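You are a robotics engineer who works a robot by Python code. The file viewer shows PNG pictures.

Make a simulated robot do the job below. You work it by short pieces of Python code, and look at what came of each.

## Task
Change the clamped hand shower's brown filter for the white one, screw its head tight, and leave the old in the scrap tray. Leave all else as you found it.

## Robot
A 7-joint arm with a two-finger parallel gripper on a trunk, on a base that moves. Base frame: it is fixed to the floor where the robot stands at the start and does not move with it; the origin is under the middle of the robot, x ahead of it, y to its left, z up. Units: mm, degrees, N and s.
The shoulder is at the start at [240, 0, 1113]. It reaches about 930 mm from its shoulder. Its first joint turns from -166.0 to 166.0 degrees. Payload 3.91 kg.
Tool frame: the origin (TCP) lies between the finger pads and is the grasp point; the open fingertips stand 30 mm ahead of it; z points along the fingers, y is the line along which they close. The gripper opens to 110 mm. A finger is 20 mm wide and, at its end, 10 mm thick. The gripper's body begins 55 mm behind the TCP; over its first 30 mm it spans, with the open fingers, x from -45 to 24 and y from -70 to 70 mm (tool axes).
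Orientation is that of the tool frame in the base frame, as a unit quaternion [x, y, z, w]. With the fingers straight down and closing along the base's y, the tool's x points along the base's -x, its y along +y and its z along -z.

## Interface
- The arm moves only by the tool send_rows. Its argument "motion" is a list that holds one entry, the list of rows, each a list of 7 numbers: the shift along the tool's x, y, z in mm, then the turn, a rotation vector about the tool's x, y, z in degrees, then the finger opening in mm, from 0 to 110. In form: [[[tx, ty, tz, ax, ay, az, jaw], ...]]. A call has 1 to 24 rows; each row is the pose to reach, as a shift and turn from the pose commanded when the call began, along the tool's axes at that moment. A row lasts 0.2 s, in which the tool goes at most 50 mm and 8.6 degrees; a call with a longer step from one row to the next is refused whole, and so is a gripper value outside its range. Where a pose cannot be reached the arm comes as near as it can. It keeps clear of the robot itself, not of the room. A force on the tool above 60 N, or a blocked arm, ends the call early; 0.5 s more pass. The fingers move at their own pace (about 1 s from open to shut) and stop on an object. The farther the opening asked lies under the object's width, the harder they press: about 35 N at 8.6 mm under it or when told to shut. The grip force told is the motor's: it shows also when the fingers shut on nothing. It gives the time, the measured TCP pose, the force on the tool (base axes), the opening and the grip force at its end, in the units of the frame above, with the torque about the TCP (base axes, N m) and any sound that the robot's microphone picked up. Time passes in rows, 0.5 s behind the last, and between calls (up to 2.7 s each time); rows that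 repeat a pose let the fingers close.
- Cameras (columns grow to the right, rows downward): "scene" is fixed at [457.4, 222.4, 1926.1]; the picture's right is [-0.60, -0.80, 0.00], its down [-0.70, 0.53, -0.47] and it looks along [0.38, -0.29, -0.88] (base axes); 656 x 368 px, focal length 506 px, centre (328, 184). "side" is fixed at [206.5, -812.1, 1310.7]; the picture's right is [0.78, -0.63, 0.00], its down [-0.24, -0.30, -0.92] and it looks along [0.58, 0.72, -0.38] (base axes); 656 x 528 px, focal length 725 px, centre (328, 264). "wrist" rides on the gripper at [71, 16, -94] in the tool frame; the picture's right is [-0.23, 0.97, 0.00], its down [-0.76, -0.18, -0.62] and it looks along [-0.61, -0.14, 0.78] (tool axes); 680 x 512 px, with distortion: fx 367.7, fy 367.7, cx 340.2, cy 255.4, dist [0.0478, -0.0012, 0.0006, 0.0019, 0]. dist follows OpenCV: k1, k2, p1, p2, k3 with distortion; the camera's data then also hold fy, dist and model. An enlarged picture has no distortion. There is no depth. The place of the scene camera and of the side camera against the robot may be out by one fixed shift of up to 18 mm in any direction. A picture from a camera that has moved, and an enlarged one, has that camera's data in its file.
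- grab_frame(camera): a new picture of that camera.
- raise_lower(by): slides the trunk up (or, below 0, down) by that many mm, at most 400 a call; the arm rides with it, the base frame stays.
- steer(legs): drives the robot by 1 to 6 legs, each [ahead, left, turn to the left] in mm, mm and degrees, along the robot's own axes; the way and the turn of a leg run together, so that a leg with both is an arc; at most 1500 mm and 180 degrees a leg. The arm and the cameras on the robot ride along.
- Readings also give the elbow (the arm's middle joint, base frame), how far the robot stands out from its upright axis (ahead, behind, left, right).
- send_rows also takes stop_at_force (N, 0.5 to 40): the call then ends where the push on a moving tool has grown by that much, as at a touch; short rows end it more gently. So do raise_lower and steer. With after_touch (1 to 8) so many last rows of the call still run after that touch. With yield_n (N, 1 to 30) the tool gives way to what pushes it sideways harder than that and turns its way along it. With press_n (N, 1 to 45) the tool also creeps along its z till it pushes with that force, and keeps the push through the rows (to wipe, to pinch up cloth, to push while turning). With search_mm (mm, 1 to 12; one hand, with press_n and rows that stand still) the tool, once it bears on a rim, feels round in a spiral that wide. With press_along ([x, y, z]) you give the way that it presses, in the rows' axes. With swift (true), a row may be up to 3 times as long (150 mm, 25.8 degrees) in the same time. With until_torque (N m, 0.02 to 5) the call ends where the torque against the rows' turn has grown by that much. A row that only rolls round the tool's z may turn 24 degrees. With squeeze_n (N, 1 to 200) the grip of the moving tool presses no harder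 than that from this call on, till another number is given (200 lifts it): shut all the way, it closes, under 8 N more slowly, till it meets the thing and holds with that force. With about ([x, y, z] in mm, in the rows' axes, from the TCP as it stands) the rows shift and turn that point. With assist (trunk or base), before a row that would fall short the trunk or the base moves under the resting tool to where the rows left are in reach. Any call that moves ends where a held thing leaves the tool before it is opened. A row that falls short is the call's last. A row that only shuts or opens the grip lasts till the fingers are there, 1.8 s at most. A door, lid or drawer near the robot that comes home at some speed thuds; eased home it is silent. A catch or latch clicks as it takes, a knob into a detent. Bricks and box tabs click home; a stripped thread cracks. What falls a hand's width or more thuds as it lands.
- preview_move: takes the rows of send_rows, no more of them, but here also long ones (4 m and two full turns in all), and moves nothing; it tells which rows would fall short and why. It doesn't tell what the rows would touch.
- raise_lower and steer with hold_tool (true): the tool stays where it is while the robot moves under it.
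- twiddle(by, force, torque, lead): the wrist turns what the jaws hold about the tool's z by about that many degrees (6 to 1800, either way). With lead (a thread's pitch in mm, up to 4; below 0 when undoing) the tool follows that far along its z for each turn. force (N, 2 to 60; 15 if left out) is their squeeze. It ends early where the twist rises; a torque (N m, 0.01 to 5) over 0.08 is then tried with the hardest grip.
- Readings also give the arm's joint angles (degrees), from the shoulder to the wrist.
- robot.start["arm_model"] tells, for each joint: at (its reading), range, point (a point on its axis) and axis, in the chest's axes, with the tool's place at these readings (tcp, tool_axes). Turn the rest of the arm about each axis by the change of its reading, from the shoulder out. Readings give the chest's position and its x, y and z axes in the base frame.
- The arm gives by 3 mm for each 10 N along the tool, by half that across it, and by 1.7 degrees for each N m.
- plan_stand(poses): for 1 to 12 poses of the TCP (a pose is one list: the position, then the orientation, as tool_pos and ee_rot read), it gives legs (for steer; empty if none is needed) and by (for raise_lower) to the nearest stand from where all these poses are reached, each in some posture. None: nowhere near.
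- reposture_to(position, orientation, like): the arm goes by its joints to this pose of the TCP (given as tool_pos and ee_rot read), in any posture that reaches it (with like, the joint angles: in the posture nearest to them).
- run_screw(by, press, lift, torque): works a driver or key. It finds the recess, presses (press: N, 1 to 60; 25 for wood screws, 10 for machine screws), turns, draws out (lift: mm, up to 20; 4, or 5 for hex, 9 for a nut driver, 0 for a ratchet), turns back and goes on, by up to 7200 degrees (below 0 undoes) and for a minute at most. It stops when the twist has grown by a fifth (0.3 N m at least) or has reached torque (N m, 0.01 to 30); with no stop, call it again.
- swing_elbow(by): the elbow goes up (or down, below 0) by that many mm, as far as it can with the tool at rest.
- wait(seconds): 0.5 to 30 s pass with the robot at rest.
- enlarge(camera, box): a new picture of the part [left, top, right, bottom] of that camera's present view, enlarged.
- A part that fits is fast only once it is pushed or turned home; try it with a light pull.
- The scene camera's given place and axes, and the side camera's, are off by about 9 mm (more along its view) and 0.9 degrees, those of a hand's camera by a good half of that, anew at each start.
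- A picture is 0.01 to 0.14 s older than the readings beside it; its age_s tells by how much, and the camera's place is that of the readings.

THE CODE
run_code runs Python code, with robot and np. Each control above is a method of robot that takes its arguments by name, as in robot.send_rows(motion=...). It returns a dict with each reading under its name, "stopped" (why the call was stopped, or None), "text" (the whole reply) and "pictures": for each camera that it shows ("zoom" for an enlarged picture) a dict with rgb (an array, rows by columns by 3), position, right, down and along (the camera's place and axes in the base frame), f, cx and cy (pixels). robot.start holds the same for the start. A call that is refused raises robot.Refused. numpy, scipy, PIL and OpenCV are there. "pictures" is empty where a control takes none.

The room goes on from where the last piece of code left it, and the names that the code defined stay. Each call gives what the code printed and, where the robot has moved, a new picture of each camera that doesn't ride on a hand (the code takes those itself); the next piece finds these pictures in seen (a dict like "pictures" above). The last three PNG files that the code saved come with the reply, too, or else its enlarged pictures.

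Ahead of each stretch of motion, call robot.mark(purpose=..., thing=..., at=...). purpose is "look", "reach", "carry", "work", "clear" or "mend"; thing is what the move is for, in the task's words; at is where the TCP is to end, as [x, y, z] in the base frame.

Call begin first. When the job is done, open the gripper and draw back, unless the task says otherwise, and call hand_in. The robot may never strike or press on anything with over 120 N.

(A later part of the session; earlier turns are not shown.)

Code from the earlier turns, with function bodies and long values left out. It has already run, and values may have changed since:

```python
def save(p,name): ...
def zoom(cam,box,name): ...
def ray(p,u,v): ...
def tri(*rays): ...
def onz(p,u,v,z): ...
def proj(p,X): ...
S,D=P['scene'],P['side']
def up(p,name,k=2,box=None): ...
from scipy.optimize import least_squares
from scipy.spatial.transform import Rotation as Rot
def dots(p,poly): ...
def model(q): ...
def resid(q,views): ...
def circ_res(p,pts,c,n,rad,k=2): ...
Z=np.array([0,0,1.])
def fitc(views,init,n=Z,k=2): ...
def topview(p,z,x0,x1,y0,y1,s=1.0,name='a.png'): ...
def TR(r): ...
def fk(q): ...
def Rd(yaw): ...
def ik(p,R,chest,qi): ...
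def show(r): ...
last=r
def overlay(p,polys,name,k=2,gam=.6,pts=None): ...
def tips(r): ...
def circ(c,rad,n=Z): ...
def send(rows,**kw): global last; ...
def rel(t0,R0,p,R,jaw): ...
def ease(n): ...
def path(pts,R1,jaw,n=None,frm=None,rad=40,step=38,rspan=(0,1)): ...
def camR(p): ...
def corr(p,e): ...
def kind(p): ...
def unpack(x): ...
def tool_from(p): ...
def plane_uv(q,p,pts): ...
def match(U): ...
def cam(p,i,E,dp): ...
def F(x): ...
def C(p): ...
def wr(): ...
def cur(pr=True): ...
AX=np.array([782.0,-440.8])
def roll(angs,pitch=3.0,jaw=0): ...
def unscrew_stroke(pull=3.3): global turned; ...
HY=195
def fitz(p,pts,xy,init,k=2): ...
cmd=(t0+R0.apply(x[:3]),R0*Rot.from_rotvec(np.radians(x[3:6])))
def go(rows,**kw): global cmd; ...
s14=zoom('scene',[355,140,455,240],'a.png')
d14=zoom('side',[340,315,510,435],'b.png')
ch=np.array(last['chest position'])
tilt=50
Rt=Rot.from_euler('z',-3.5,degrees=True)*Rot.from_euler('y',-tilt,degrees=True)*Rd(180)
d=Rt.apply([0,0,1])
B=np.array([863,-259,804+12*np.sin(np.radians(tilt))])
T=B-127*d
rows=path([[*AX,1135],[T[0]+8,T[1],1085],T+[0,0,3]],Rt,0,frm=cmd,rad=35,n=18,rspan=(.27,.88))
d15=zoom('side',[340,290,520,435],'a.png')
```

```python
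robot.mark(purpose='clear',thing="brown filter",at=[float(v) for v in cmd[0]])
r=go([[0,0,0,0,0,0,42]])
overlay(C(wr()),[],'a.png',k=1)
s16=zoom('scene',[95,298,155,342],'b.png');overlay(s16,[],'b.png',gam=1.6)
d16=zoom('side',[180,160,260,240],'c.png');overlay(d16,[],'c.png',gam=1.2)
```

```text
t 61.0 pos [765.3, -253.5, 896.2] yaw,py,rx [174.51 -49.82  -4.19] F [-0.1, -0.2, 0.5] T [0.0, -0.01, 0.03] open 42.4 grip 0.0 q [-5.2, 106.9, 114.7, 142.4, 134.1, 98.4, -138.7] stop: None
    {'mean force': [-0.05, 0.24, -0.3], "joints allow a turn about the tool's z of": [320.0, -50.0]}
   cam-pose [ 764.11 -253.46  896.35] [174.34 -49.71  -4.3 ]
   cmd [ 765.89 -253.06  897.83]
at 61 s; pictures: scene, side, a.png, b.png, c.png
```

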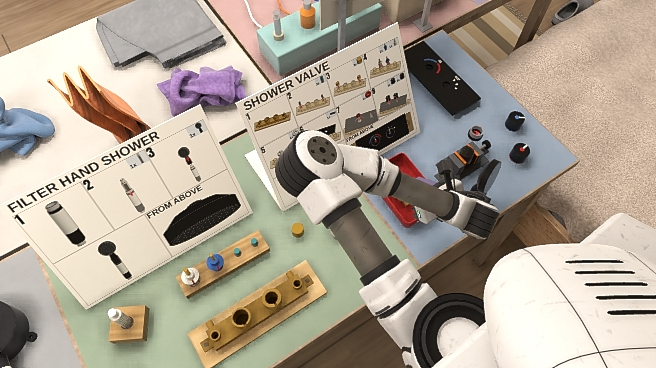

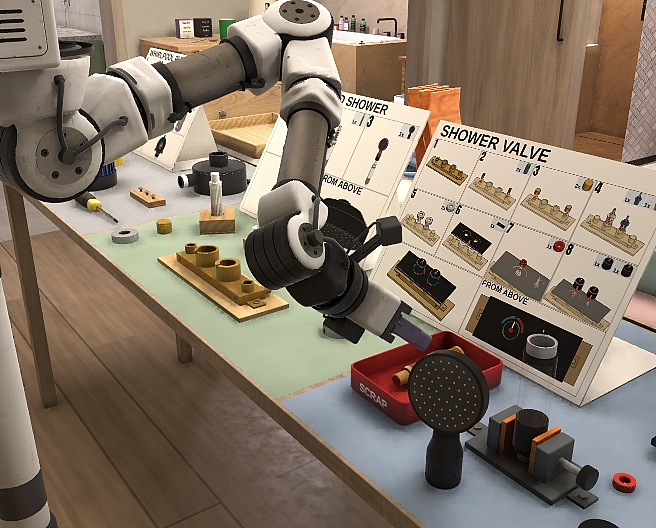

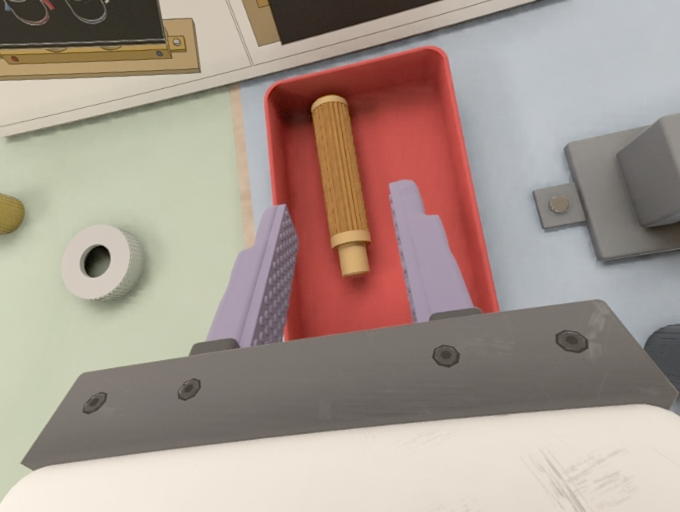

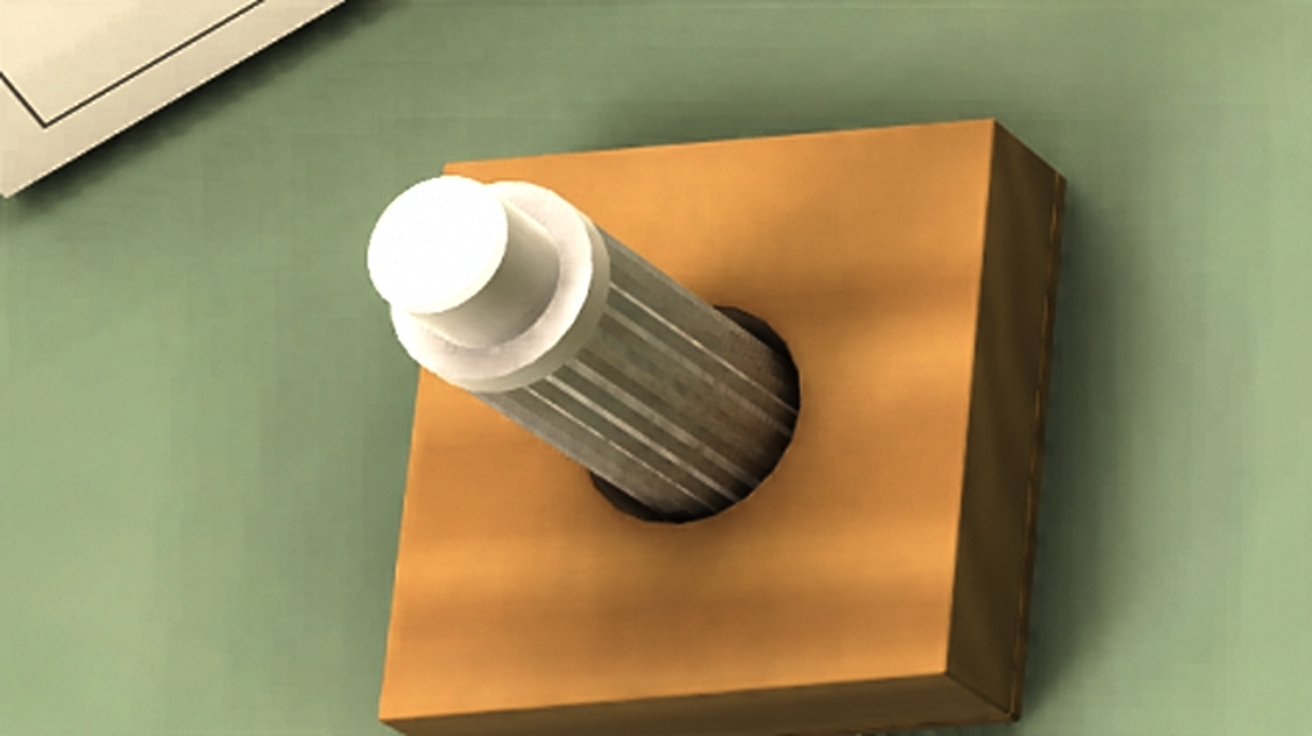

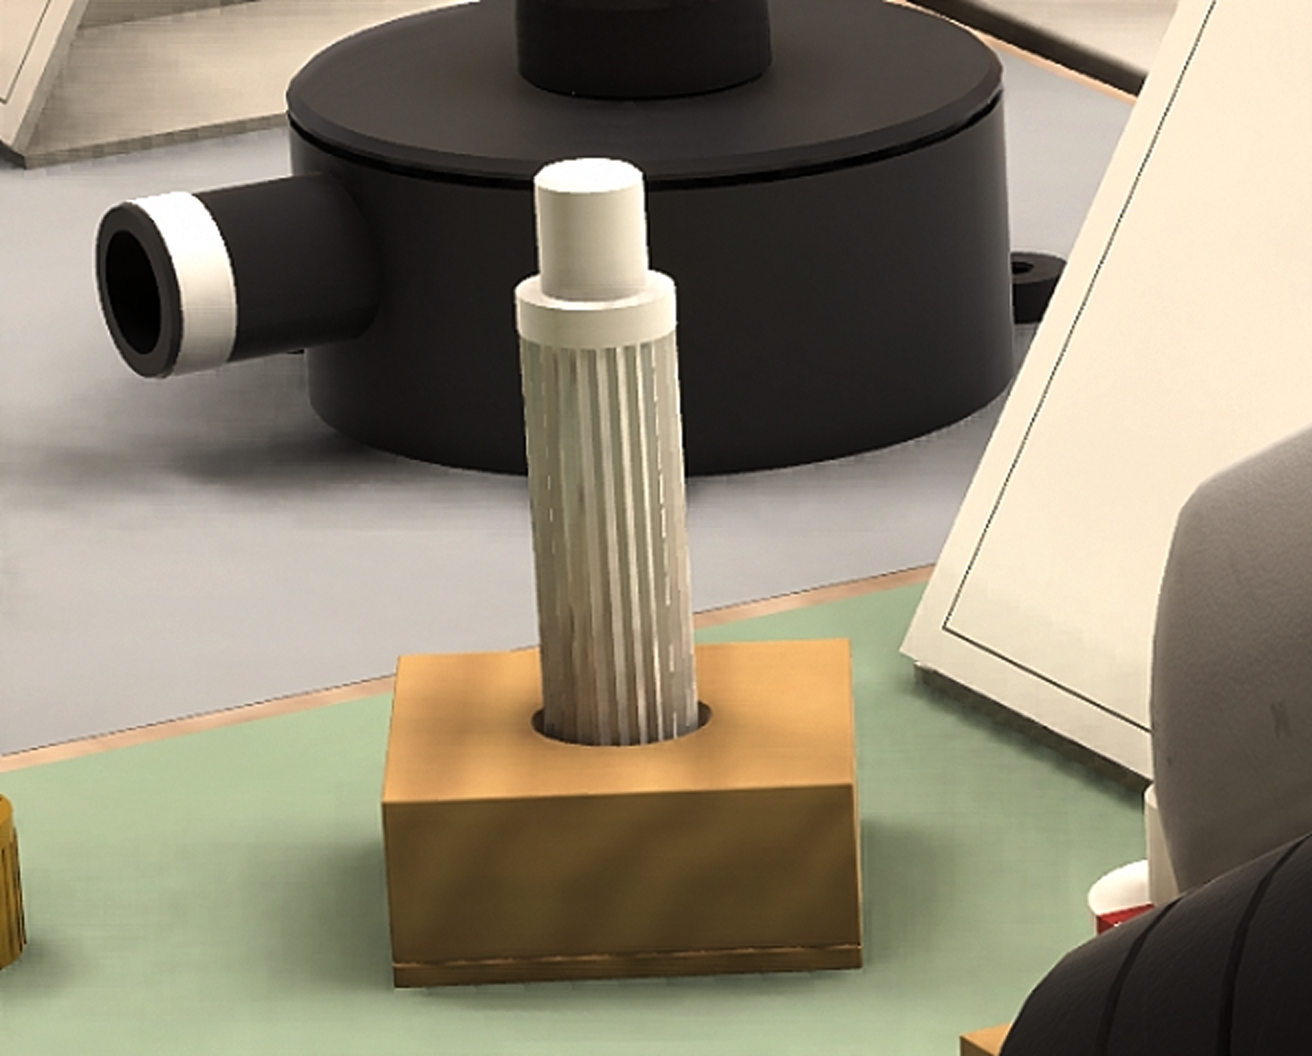

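```python
WF,e=tri(ray(C(s16),438/2,244/2),ray(C(d16),589/2,173/2));print(WF,e)
print('hole',tri(ray(C(s16),690/2,414/2),ray(C(d16),622/2,718/2)),'card',tri(ray(C(s16),8/2,198/2),ray(C(d16),901/2,652/2)))
WY=275
rows=path([[800,-190,1000],[840,150,1010],[WF[0]-10,WF[1]-15,1000],[WF[0],WF[1],WF[2]+52]],Rd(WY),42,frm=cmd,rad=120,n=23)
print(len(rows),robot.preview_move(motion=[[list(x) for x in rows]])['text'])
q=np.array(last['joint angles'])
for x in rows:
    p=cmd[0]+cmd[1].apply(x[:3]);R=cmd[1]*Rot.from_rotvec(np.radians(x[3:6]));q,e=ik(p,R,ch,q);print(p,p+R.apply([110,25,-115]),round(np.linalg.norm(x[3:6]),1),np.round(q),np.round(fk(q)[2][3]+ch))
```

```text
[911.75 417.52 916.81] [np.float64(0.31988998228461224), np.float64(0.31988998228453186)]
hole (array([912.14, 417.82, 830.8 ]), [np.float64(0.4353559773273195), np.float64(0.43535597732740294)]) card (array([1001.23,  481.11,  806.69]), [np.float64(0.358146852844559), np.float64(0.358146852844874)])
23 would fall short: row 6, 7, 8, 9, 10, 11, 12 (row 6: joint 4 at its end (1 is at the shoulder); short by 12.0 mm and 2.0 degrees; another posture of the arm reaches the last pose; with assist the robot looks for a place from which the rows are in reach)
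[ 769.71 -246.    909.27] [ 753.57 -268.32 1067.99] 2.0 [  -8.  108.  112.  143.  132.   98. -138.] [ 807.   16. 1213.]
[ 774.9  -236.4   924.82] [ 762.41 -256.45 1084.16] 4.8 [ -11.  110.  108.  144.  129.   97. -138.] [ 803.   35. 1222.]
[ 781.33 -224.52  944.07] [ 773.23 -241.53 1104.05] 8.2 [ -16.  111.  104.  145.  125.   97. -137.] [ 796.   59. 1233.]
[ 788.67 -208.17  964.89] [ 785.54 -221.32 1125.41] 12.1 [ -21.  112.   98.  145.  120.   96. -136.] [ 785.   89. 1243.]
[ 795.88 -183.06  981.63] [ 798.09 -191.51 1142.48] 16.6 [ -28.  112.   93.  146.  116.   95. -134.] [ 770.  126. 1248.]
[ 802.39 -151.54  993.12] [ 810.11 -154.4  1154.  ] 21.6 [ -36.  112.   89.  147.  113.   93. -132.] [ 750.  166. 1249.]
[ 808.15 -115.81 1000.  ] [ 821.3  -112.23 1160.52] 26.9 [ -44.  111.   85.  147.  110.   92. -130.] [ 725.  206. 1246.]
[ 813.23  -77.28 1003.19] [ 831.55  -66.46 1162.87] 32.6 [ -52.  110.   83.  147.  107.   90. -127.] [ 693.  246. 1239.]
[ 818.01  -36.9  1004.5 ] [ 841.01  -18.14 1162.84] 38.4 [ -61.  108.   81.  147.  105.   88. -124.] [ 653.  282. 1229.]
[ 822.9     4.68 1005.73] [ 849.91   31.93 1162.18] 44.5 [ -70.  106.   79.  147.  104.   87. -120.] [ 609.  313. 1216.]
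[ 827.97   46.95 1006.92] [ 858.18   83.09 1160.97] 50.6 [ -77.  104.   78.  145.  102.   86. -116.] [ 569.  332. 1204.]
[ 833.79   89.38 1007.72] [ 866.29  134.59 1158.87] 56.8 [ -83.  102.   78.  141.   99.   85. -111.] [ 536.  344. 1193.]
[ 840.5   131.44 1007.99] [ 874.33  185.72 1155.84] 63.0 [ -87.  100.   78.  136.   97.   85. -108.] [ 512.  350. 1185.]
[ 848.    172.64 1007.77] [ 882.18  235.78 1151.97] 69.0 [ -90.   99.   79.  130.   94.   86. -104.] [ 497.  353. 1178.]
[ 856.12  212.49 1007.07] [ 889.76  284.09 1147.4 ] 74.9 [ -91.   99.   80.  124.   92.   87. -101.] [ 490.  355. 1173.]
[ 864.68  250.54 1005.97] [ 896.97  330.02 1142.32] 80.5 [-91.  98.  81. 117.  91.  88. -99.] [ 489.  356. 1170.]
[ 873.35  286.36 1004.6 ] [ 903.63  373.   1136.98] 85.9 [-90.  98.  82. 110.  89.  89. -97.] [ 494.  356. 1167.]
[ 881.55  319.56 1002.89] [ 909.34  412.58 1131.44] 90.8 [-89.  98.  83. 102.  88.  90. -95.] [ 502.  355. 1165.]
[ 889.16  349.67 1000.47] [ 914.19  448.19 1125.44] 95.3 [-87.  97.  83.  95.  87.  92. -93.] [ 513.  354. 1162.]
[896.12 376.12 997.06] [ 918.32  479.26 1118.79] 99.3 [-85.  97.  84.  88.  86.  93. -91.] [ 526.  352. 1160.]
[902.39 398.18 991.95] [ 921.9   505.05 1110.89] 102.7 [-83.  97.  85.  81.  86.  94. -90.] [ 539.  350. 1157.]
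[907.87 411.7  980.92] [ 925.02  521.43 1097.59] 105.4 [-81.  96.  86.  76.  86.  94. -89.] [ 550.  348. 1151.]
[911.75 417.52 968.81] [ 927.07  529.28 1083.81] 107.5 [-80.  95.  87.  74.  86.  94. -89.] [ 558.  346. 1145.]
at 61 s; pictures: scene, side
```

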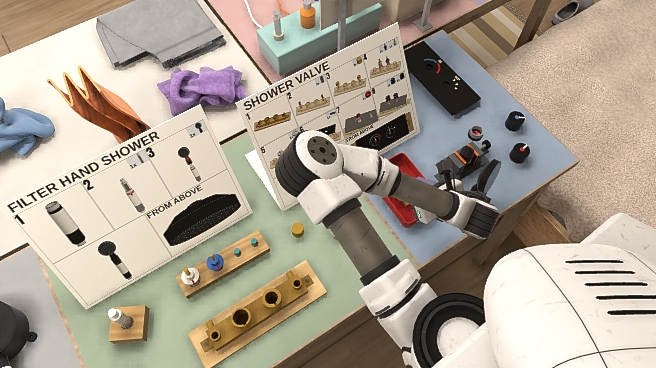

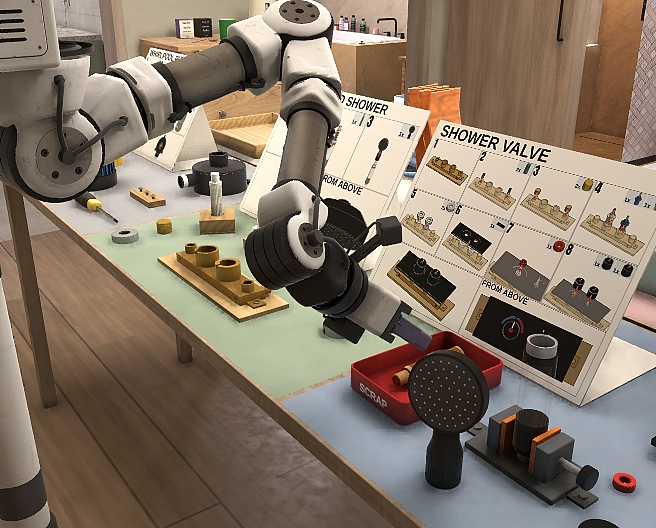

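```python
rows=path([[815,-190,1000],[845,150,1010],[WF[0]-10,WF[1]-15,1000],[WF[0],WF[1],WF[2]+52]],Rd(WY),42,frm=cmd,rad=120,n=24)
tl=np.interp(np.arange(1,25),[0,1,7,9,10],[50,46,7,1,0]);yw=np.interp(np.arange(1,25),[0,5,9,20,23,24],[176.5,178,192,264,274,275])
rows=[rel(*cmd,cmd[0]+cmd[1].apply(x[:3]),Rot.from_euler('z',-3.5,degrees=True)*Rot.from_euler('y',-a,degrees=True)*Rd(b+3.5),42) for x,a,b in zip(rows,tl,yw)]
txt=robot.preview_move(motion=[[list(x) for x in rows]])['text'];print(txt)
print(np.array([cmd[0]+cmd[1].apply(x[:3])+(cmd[1]*Rot.from_rotvec(np.radians(x[3:6]))).apply([115,25,-115]) for x in rows]).round()[::2])
if txt.startswith('every'):
    robot.mark(purpose='reach',thing="white filter",at=[912,417.5,931])
    r=go(rows)
    w17=zoom('wrist',[260,110,420,270],'b.png');overlay(C(w17),[circ(WF,7.1),circ(WF-[0,0,18.2],12)],'b.png',gam=1.5)
    d17=zoom('side',[170,130,270,240],'c.png');overlay(d17,[],'c.png',gam=1)
```

```text
every row is in reach
[[ 767. -271. 1071.]
 [ 819. -252. 1099.]
 [ 873. -218. 1125.]
 [ 921. -144. 1126.]
 [ 943.  -56. 1121.]
 [ 949.   51. 1121.]
 [ 949.  158. 1123.]
 [ 947.  260. 1123.]
 [ 942.  353. 1121.]
 [ 934.  432. 1118.]
 [ 928.  493. 1112.]
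 [ 925.  528. 1095.]]
t 66.6 pos [911.3, 416.7, 968.9] yaw,py,rx [-85.06   0.07  -0.25] F [0.0, 0.0, -0.6] T [0.01, 0.0, 0.02] open 42.4 grip 0.1 q [-79.7, 98.9, 92.7, 73.8, 80.5, 90.0, -88.8] stop: None
    {"joints allow a turn about the tool's z of": [260.0, -80.0]}
   cam-pose [911.47 419.21 970.05] [-85.06   0.01  -0.2 ]
   cmd [911.75 417.52 968.81]
at 67 s; pictures: scene, side, b.png, c.png
```

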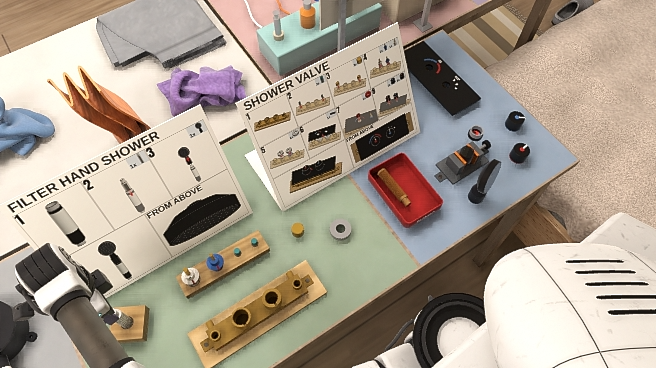

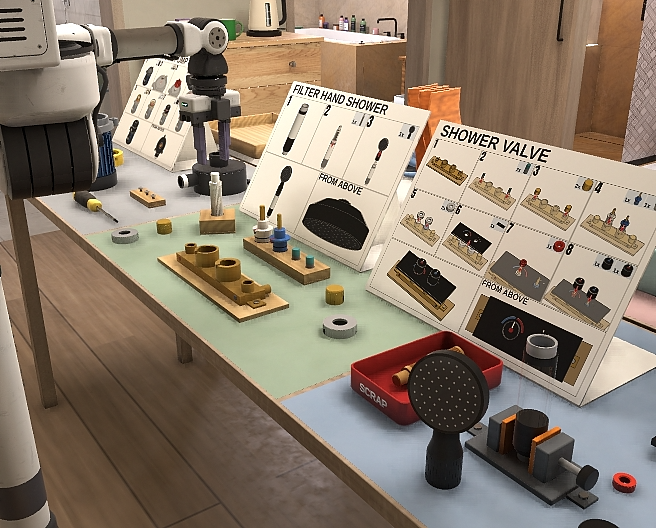

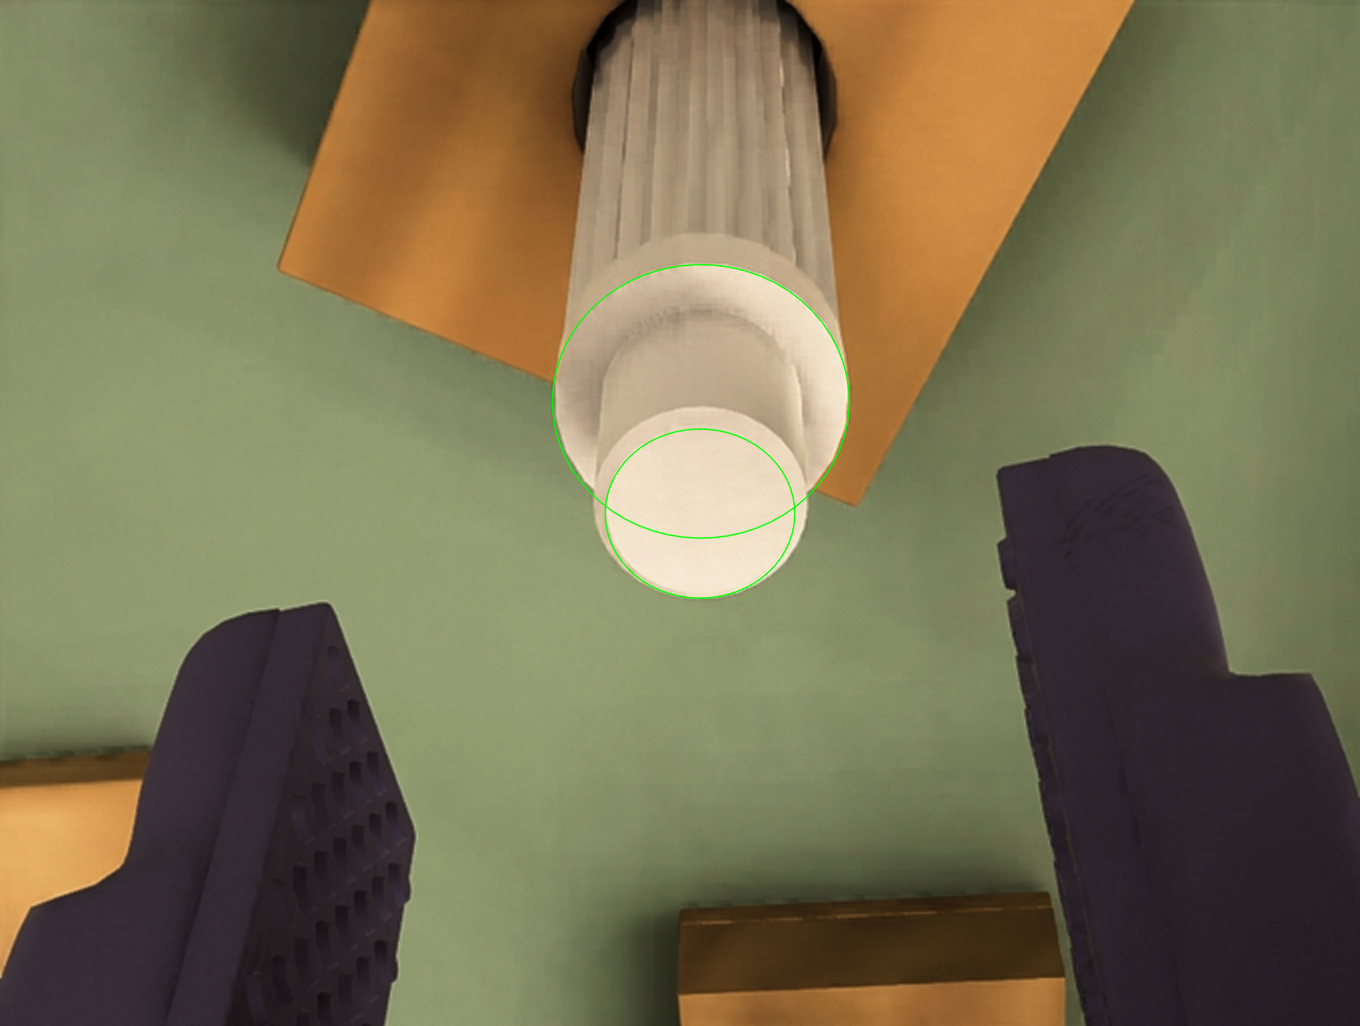

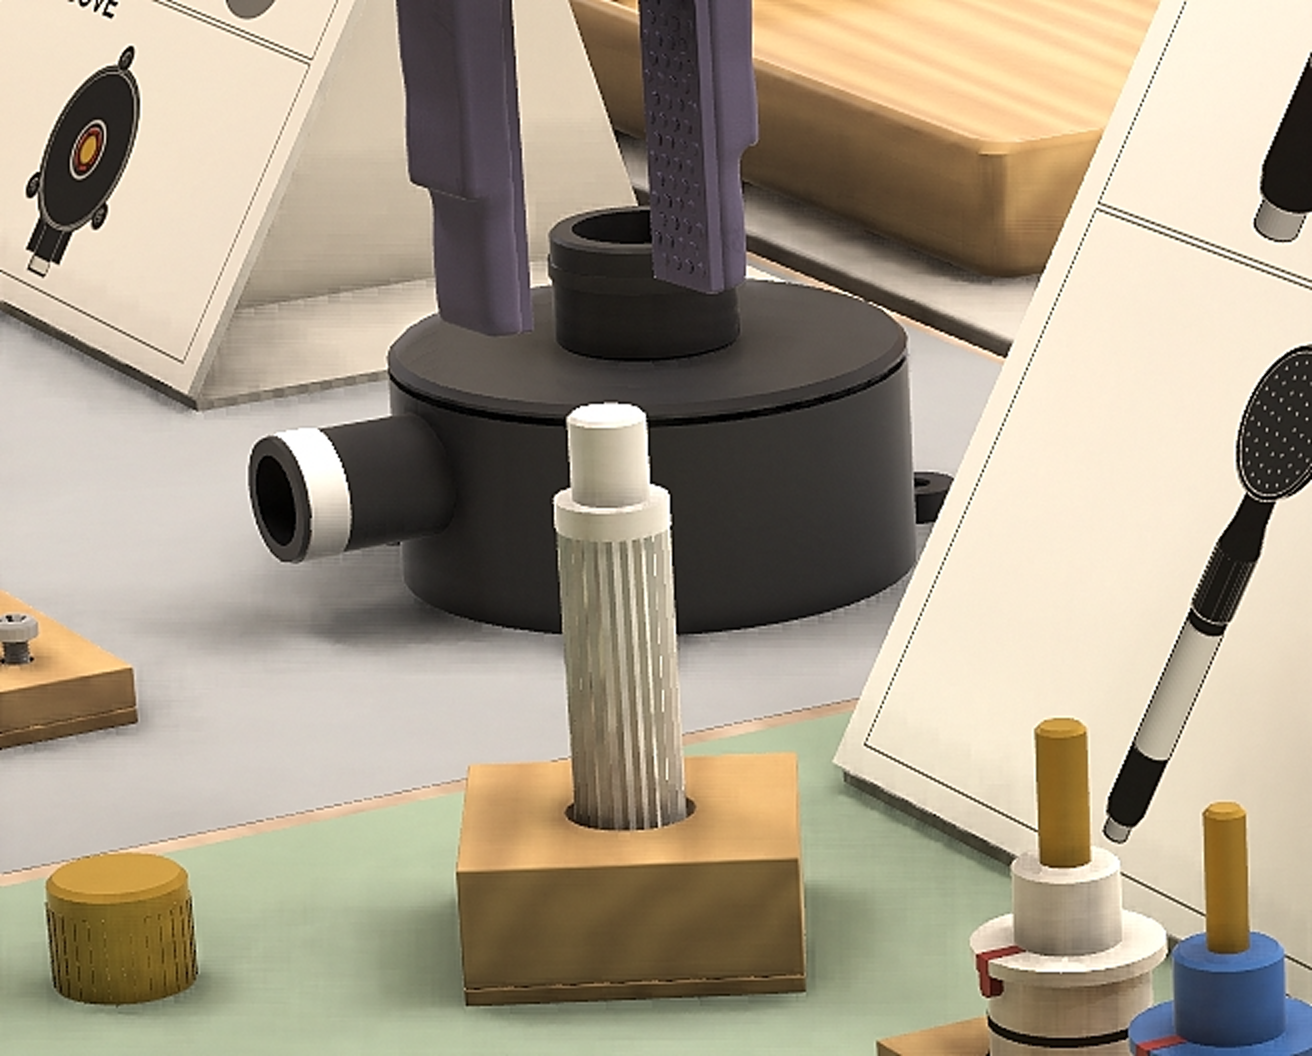

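```python
m=cur()
tgt=cmd[0]+(WF+[0,0,14.6]-m[0])
rows=path([tgt],Rd(WY),34,frm=cmd,n=3);rows.append(np.r_[rows[-1][:6],0])
r=go(rows)
w18=zoom('wrist',[260,110,420,270],'b.png');overlay(C(w18),[],'b.png',k=1,gam=1)
d18=zoom('side',[170,130,270,240],'c.png');overlay(d18,[],'c.png',gam=1)
```

```text
cam-pose [911.47 419.21 970.05] [-85.06   0.01  -0.2 ]
t 68.2 pos [911.3, 414.1, 930.2] yaw,py,rx [-85.06   0.    -0.  ] F [0.3, 0.7, 0.6] T [0.01, 0.0, -0.01] open 14.4 grip 34.8 q [-80.0, 96.2, 94.9, 75.4, 82.8, 86.8, -89.8] stop: None
    {"joints allow a turn about the tool's z of": [260.0, -80.0]}
   cam-pose [909.95 415.24 930.27] [-85.11  -0.2   -0.  ]
   cmd [912.03 415.82 930.18]
at 68 s; pictures: scene, side, b.png, c.png
```

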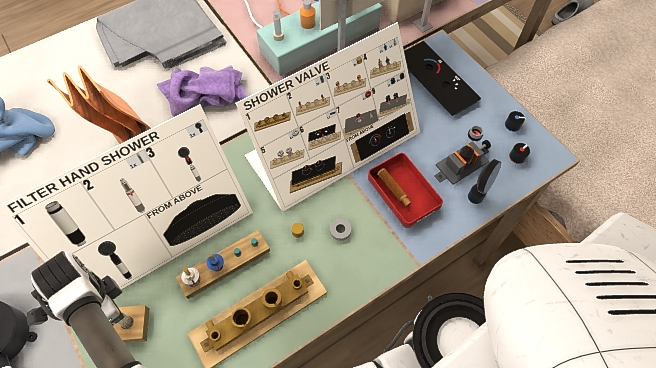

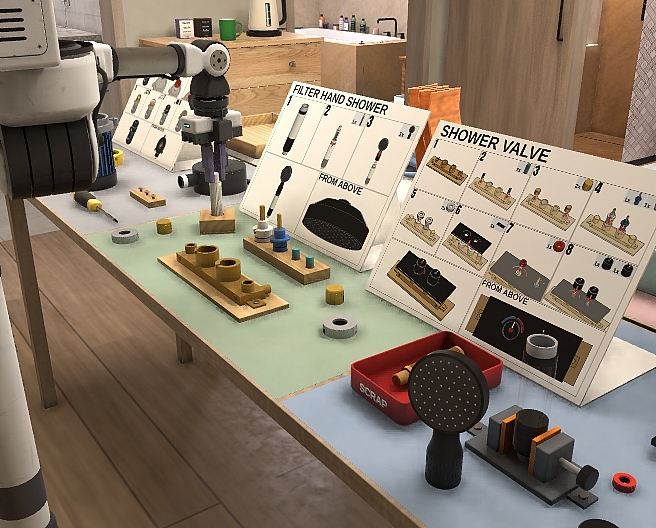

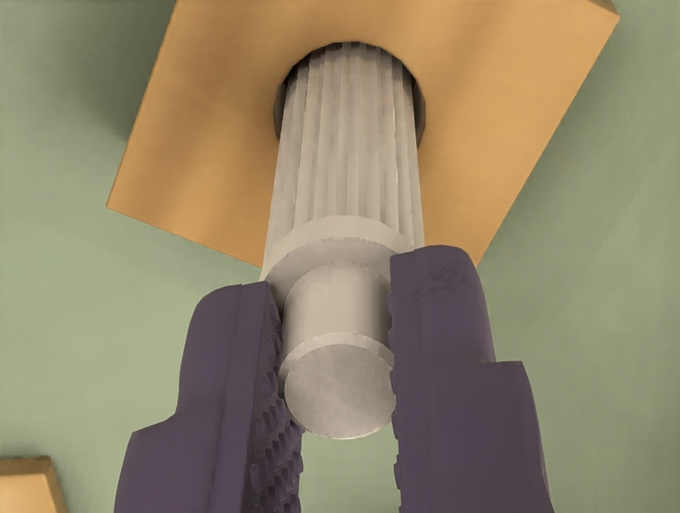

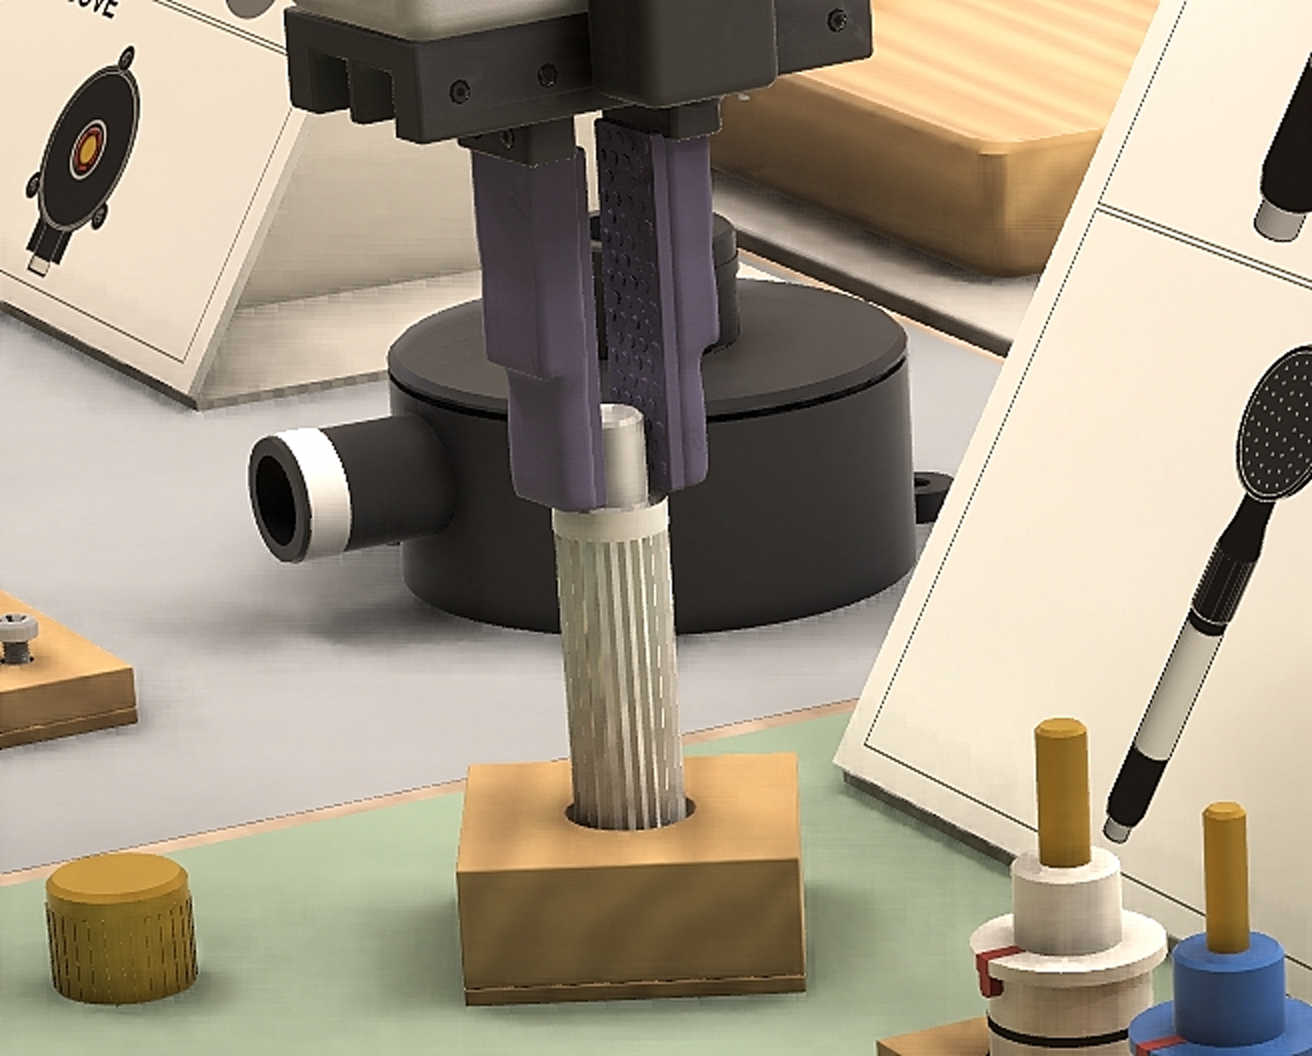

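```python
ease0=ease
def ease(n):
    v=np.ones(n);v[:3]=[.3,.55,.8];v[-3:]=[.8,.55,.28];return np.cumsum(v)/v.sum()
rows=path([[*cmd[0][:2],1025],[835,100,1075],[790,-400,1103],[*AX,1086]],Rd(HY),0,frm=cmd,rad=50,n=24,rspan=(.15,.97))
ease=ease0
print(np.linalg.norm(np.diff(np.array(rows)[:,:3],axis=0),axis=1).round())
print(np.array([cmd[0]+cmd[1].apply(x[:3]) for x in rows]).round()[[0,1,2,3,-3,-2,-1]])
print(np.array([cmd[0]+cmd[1].apply(x[:3])+(cmd[1]*Rot.from_rotvec(np.radians(x[3:6]))).apply([115,25,-115]) for x in rows]).round()[::3])
txt=robot.preview_move(motion=[[list(x) for x in rows]])['text'];print(txt)
if txt.startswith('every'):
    robot.mark(purpose='carry',thing="white filter",at=[782,-440.8,985])
    r=go(rows)
    d19=zoom('side',[495,285,595,385],'a.png');overlay(C(d19),[circ([*AX,951],15),circ([*AX,960.5],12)],'a.png',gam=.8)
    s19=zoom('scene',[455,105,505,150],'b.png');overlay(C(s19),[circ([*AX,951],15),circ([*AX,960.5],12)],'b.png',gam=1)
    w19=zoom('wrist',[290,80,400,170],'c.png');overlay(C(w19),[circ([*AX,951],15),circ([*AX,960.5],12)],'c.png',gam=1)
```

```text
[25. 36. 43. 45. 45. 45. 45. 45. 45. 45. 45. 45. 45. 45. 45. 45. 45. 45. 45. 45. 36. 25. 13.]
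[[ 912.  416.  944.]
 [ 912.  416.  968.]
 [ 911.  411. 1004.]
 [ 903.  378. 1030.]
 [ 788. -406. 1098.]
 [ 784. -429. 1091.]
 [ 782. -441. 1086.]]
[[ 927.  533. 1059.]
 [ 918.  495. 1145.]
 [ 909.  360. 1166.]
 [ 903.  219. 1186.]
 [ 909.   68. 1196.]
 [ 914.  -89. 1204.]
 [ 914. -248. 1211.]
 [ 906. -399. 1213.]]
every row is in reach
t 73.5 pos [781.9, -441.9, 1085.3] yaw,py,rx [-164.94    0.36    0.07] F [-0.4, -0.7, -0.5] T [0.01, -0.03, 0.04] open 14.4 grip 35.7 q [8.8, 109.6, 84.4, 85.6, 70.5, 96.9, -111.6] stop: None
    {"joints allow a turn about the tool's z of": [280.0, -60.0]}
   cam-pose [ 779.81 -441.84 1085.63] [-164.9     0.26    0.1 ]
   cmd [ 782.  -440.8 1086. ]
at 73 s; pictures: scene, side, a.png, b.png, c.png
```

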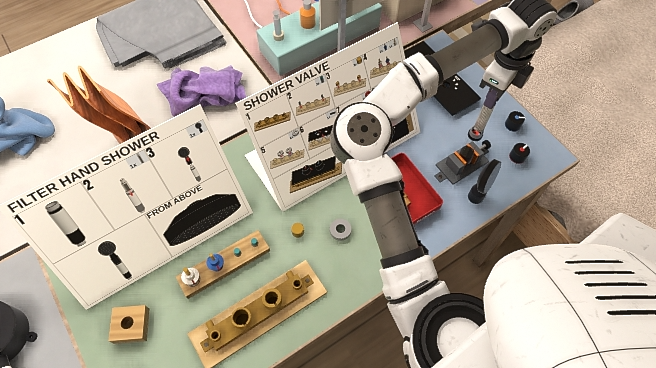

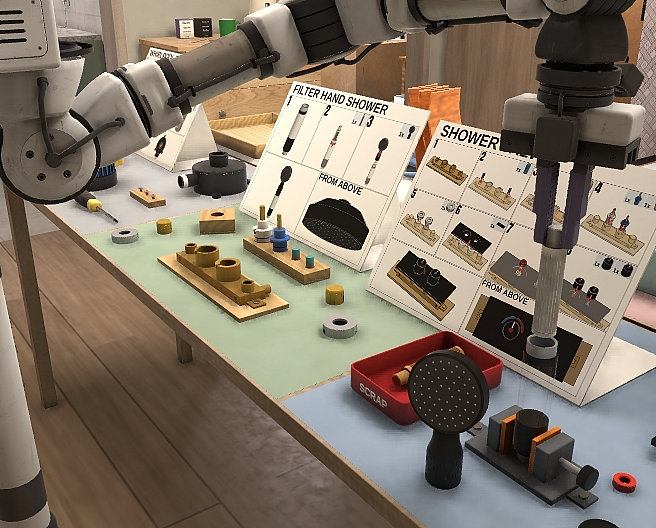

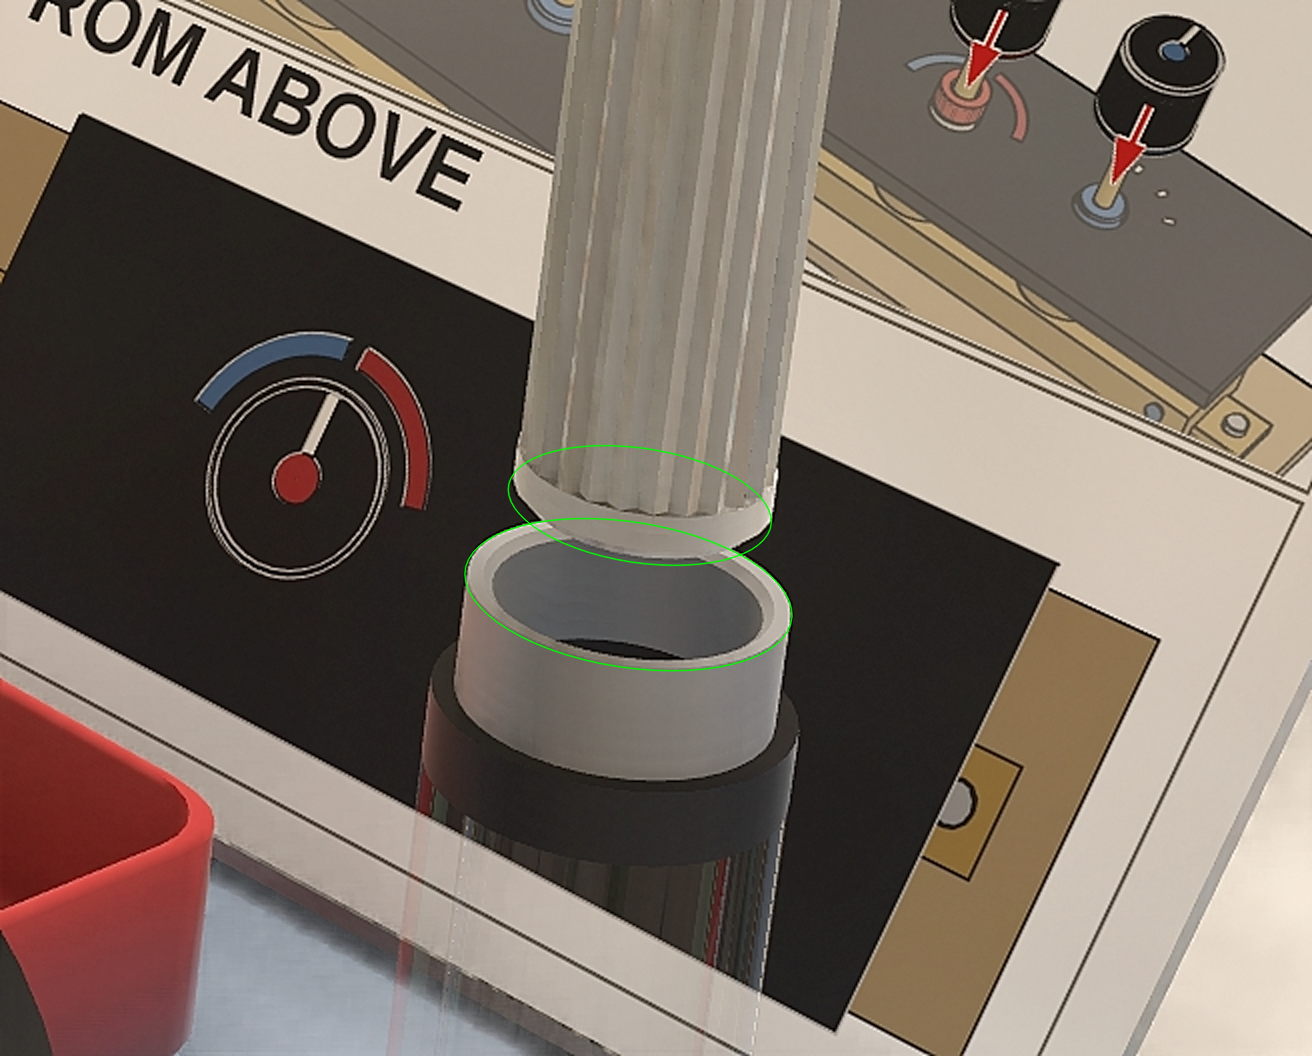

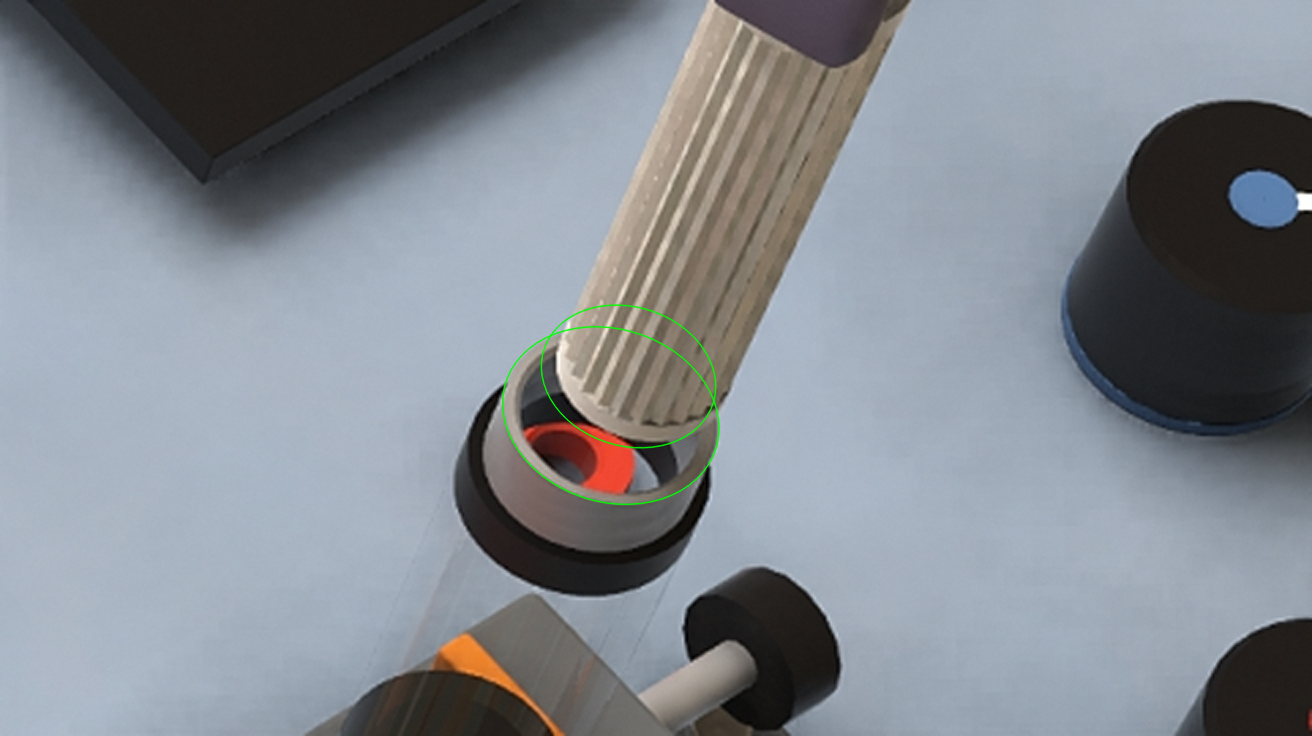

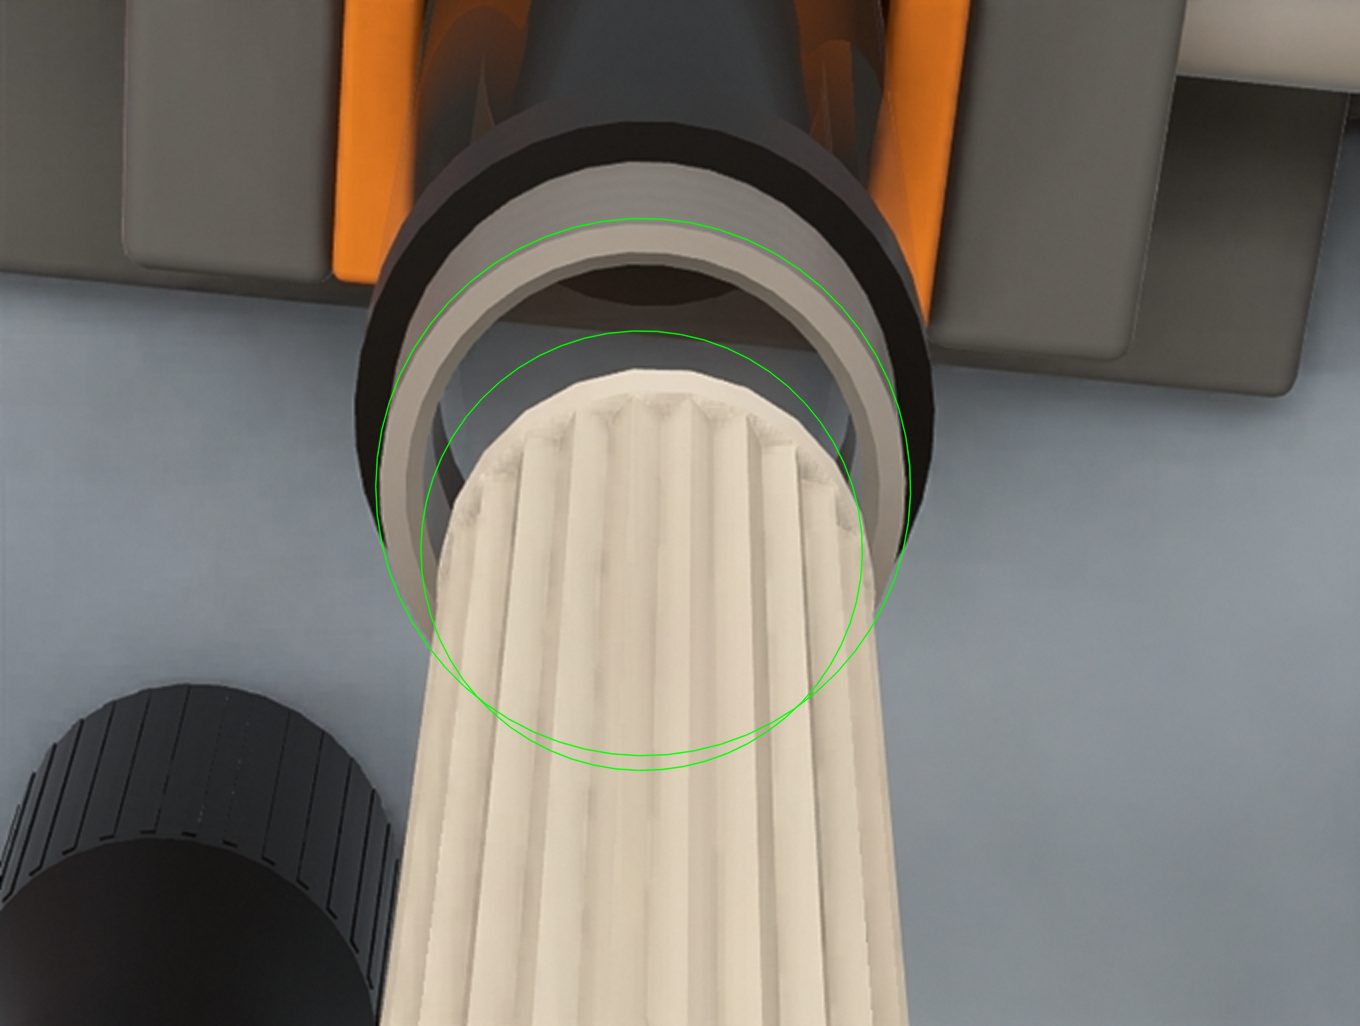

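```python
def fitaxis(obs,z0,rad0):
    def f(q):
        c=np.array([q[0],q[1],z0]);a=np.array([q[2],q[3],1]);o_=[]
        for p,pts in obs:
            for u,v in pts:
                o,d=ray(p,u/2,v/2);n=np.cross(d,a);o_.append(abs((o-c)@n)/np.linalg.norm(n)-q[4])
        return o_
    r=least_squares(f,[*AX,0,0,rad0]);print('centre',r.x[:2],'off',r.x[:2]-AX,'lean deg',np.degrees(r.x[2:4]),'rad',r.x[4],r.fun);return r.x
fa=fitaxis([(C(d19),[(517,445),(779,470),(573,0),(841,0)]),(C(s19),[(565,328),(729,395),(713,0),(895,22)]),(C(w19),[(437,590),(873,590),(381,1020),(911,1020)])],963,12)
r_=least_squares(lambda q:circ_res(C(w19),[(455,500),(490,441),(531,402),(580,380),(635,369),(690,370),(745,386),(793,415),(835,460),(860,510)],np.array([q[0],q[1],962.5]),Z,12),AX);print(r_.x-AX,r_.fun)
r_=least_squares(lambda q:circ_res(C(w19),[(406,490),(425,400),(480,316),(560,267),(640,252),(730,267),(800,313),(860,395),(880,490)],np.array([q[0],q[1],951]),Z,q[2]),[*AX,13]);print(r_.x-[*AX,0],r_.fun)
```

```text
centre [ 780.87 -441.68] off [-1.13 -0.88] lean deg [0.31 0.17] rad 11.649091286164674 [ 0.13  0.24  0.06 -0.05  0.31  0.3  -0.56 -0.52  0.1   0.01 -0.05  0.03]
[-1.2  -0.79] [-0.17 -0.02  0.13  0.02 -0.03  0.02  0.02  0.02 -0.02 -0.11]
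[ 0.02 -0.   13.27] [ 0.03 -0.06  0.04 -0.01 -0.01  0.07 -0.05 -0.01  0.01]
at 73 s; pictures: none, as the robot has not moved
```

```python
zs=[1083,1079,1076,1073,1068,1055,1040,1025,1010,998,992,989,987,985,983,981]
rows=[rel(*cmd,[*(AX+np.interp(z,[985,1068],[.65,1])*np.array([1.2,.85])),z],Rd(HY),0) for z in zs]
r=go(rows,stop_at_force=5)
print(r['text'])
d20=zoom('side',[470,280,610,460],'a.png');overlay(C(d20),[circ([*AX,952.9],12),circ([*AX,971.2],7.1)],'a.png',gam=.8)
w20=zoom('wrist',[260,110,420,270],'b.png')
```

```text
t 79.3 pos [782.8, -440.7, 983.9] yaw,py,rx [-164.94    0.36    0.07] F [0.3, -0.8, 1.7] T [0.0, -0.05, 0.0] open 14.4 grip 34.4 q [7.6, 102.8, 91.4, 91.5, 77.0, 88.4, -113.8] stop: stopped in row 16: the force on the tool changed by as much as was asked; the commanded pose now lies on the row's line, as far along as the tool got
    {"joints allow a turn about the tool's z of": [280.0, -60.0], 'stopped in row 16': "the force on the tool changed by as much as was asked; the commanded pose now lies on the row's line, as far along as the tool got"}
   cam-pose [ 780.96 -440.41  983.99] [-164.86    0.23    0.08]
   cmd resynced
   cmd [ 780.96 -440.41  983.99]
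time: 79.3
tool_pos: [782.8, -440.7, 983.9]
ee_rot: [0.991, 0.131, -0.003, -0.001]
ft_force: [0.3, -0.8, 1.7]
torque: [0.0, -0.05, 0.0]
opening: 14.4
grasp_force: 34.4
joint angles: [7.6, 102.8, 91.4, 91.5, 77.0, 88.4, -113.8]
elbow: [804.3, -83.8, 1191.7]
joints allow a turn about the tool's z of: [280.0, -60.0]
trunk travel left (down, up): [-628.0, 54.0]
robot x, y, heading: [222.6, -0.9, -0.0]
stands out: [663.0, 340.0, 340.0, 503.0]
chest position: [360.5, 1.1, 1113.0]
chest axes: [[1.0, 0.0015, 0.0001], [-0.0015, 1.0, -0.0001], [-0.0001, 0.0001, 1.0]]
stopped in row 16: the force on the tool changed by as much as was asked; the commanded pose now lies on the row's line, as far along as the tool got
at 79 s; pictures: scene, side, a.png, b.png
```

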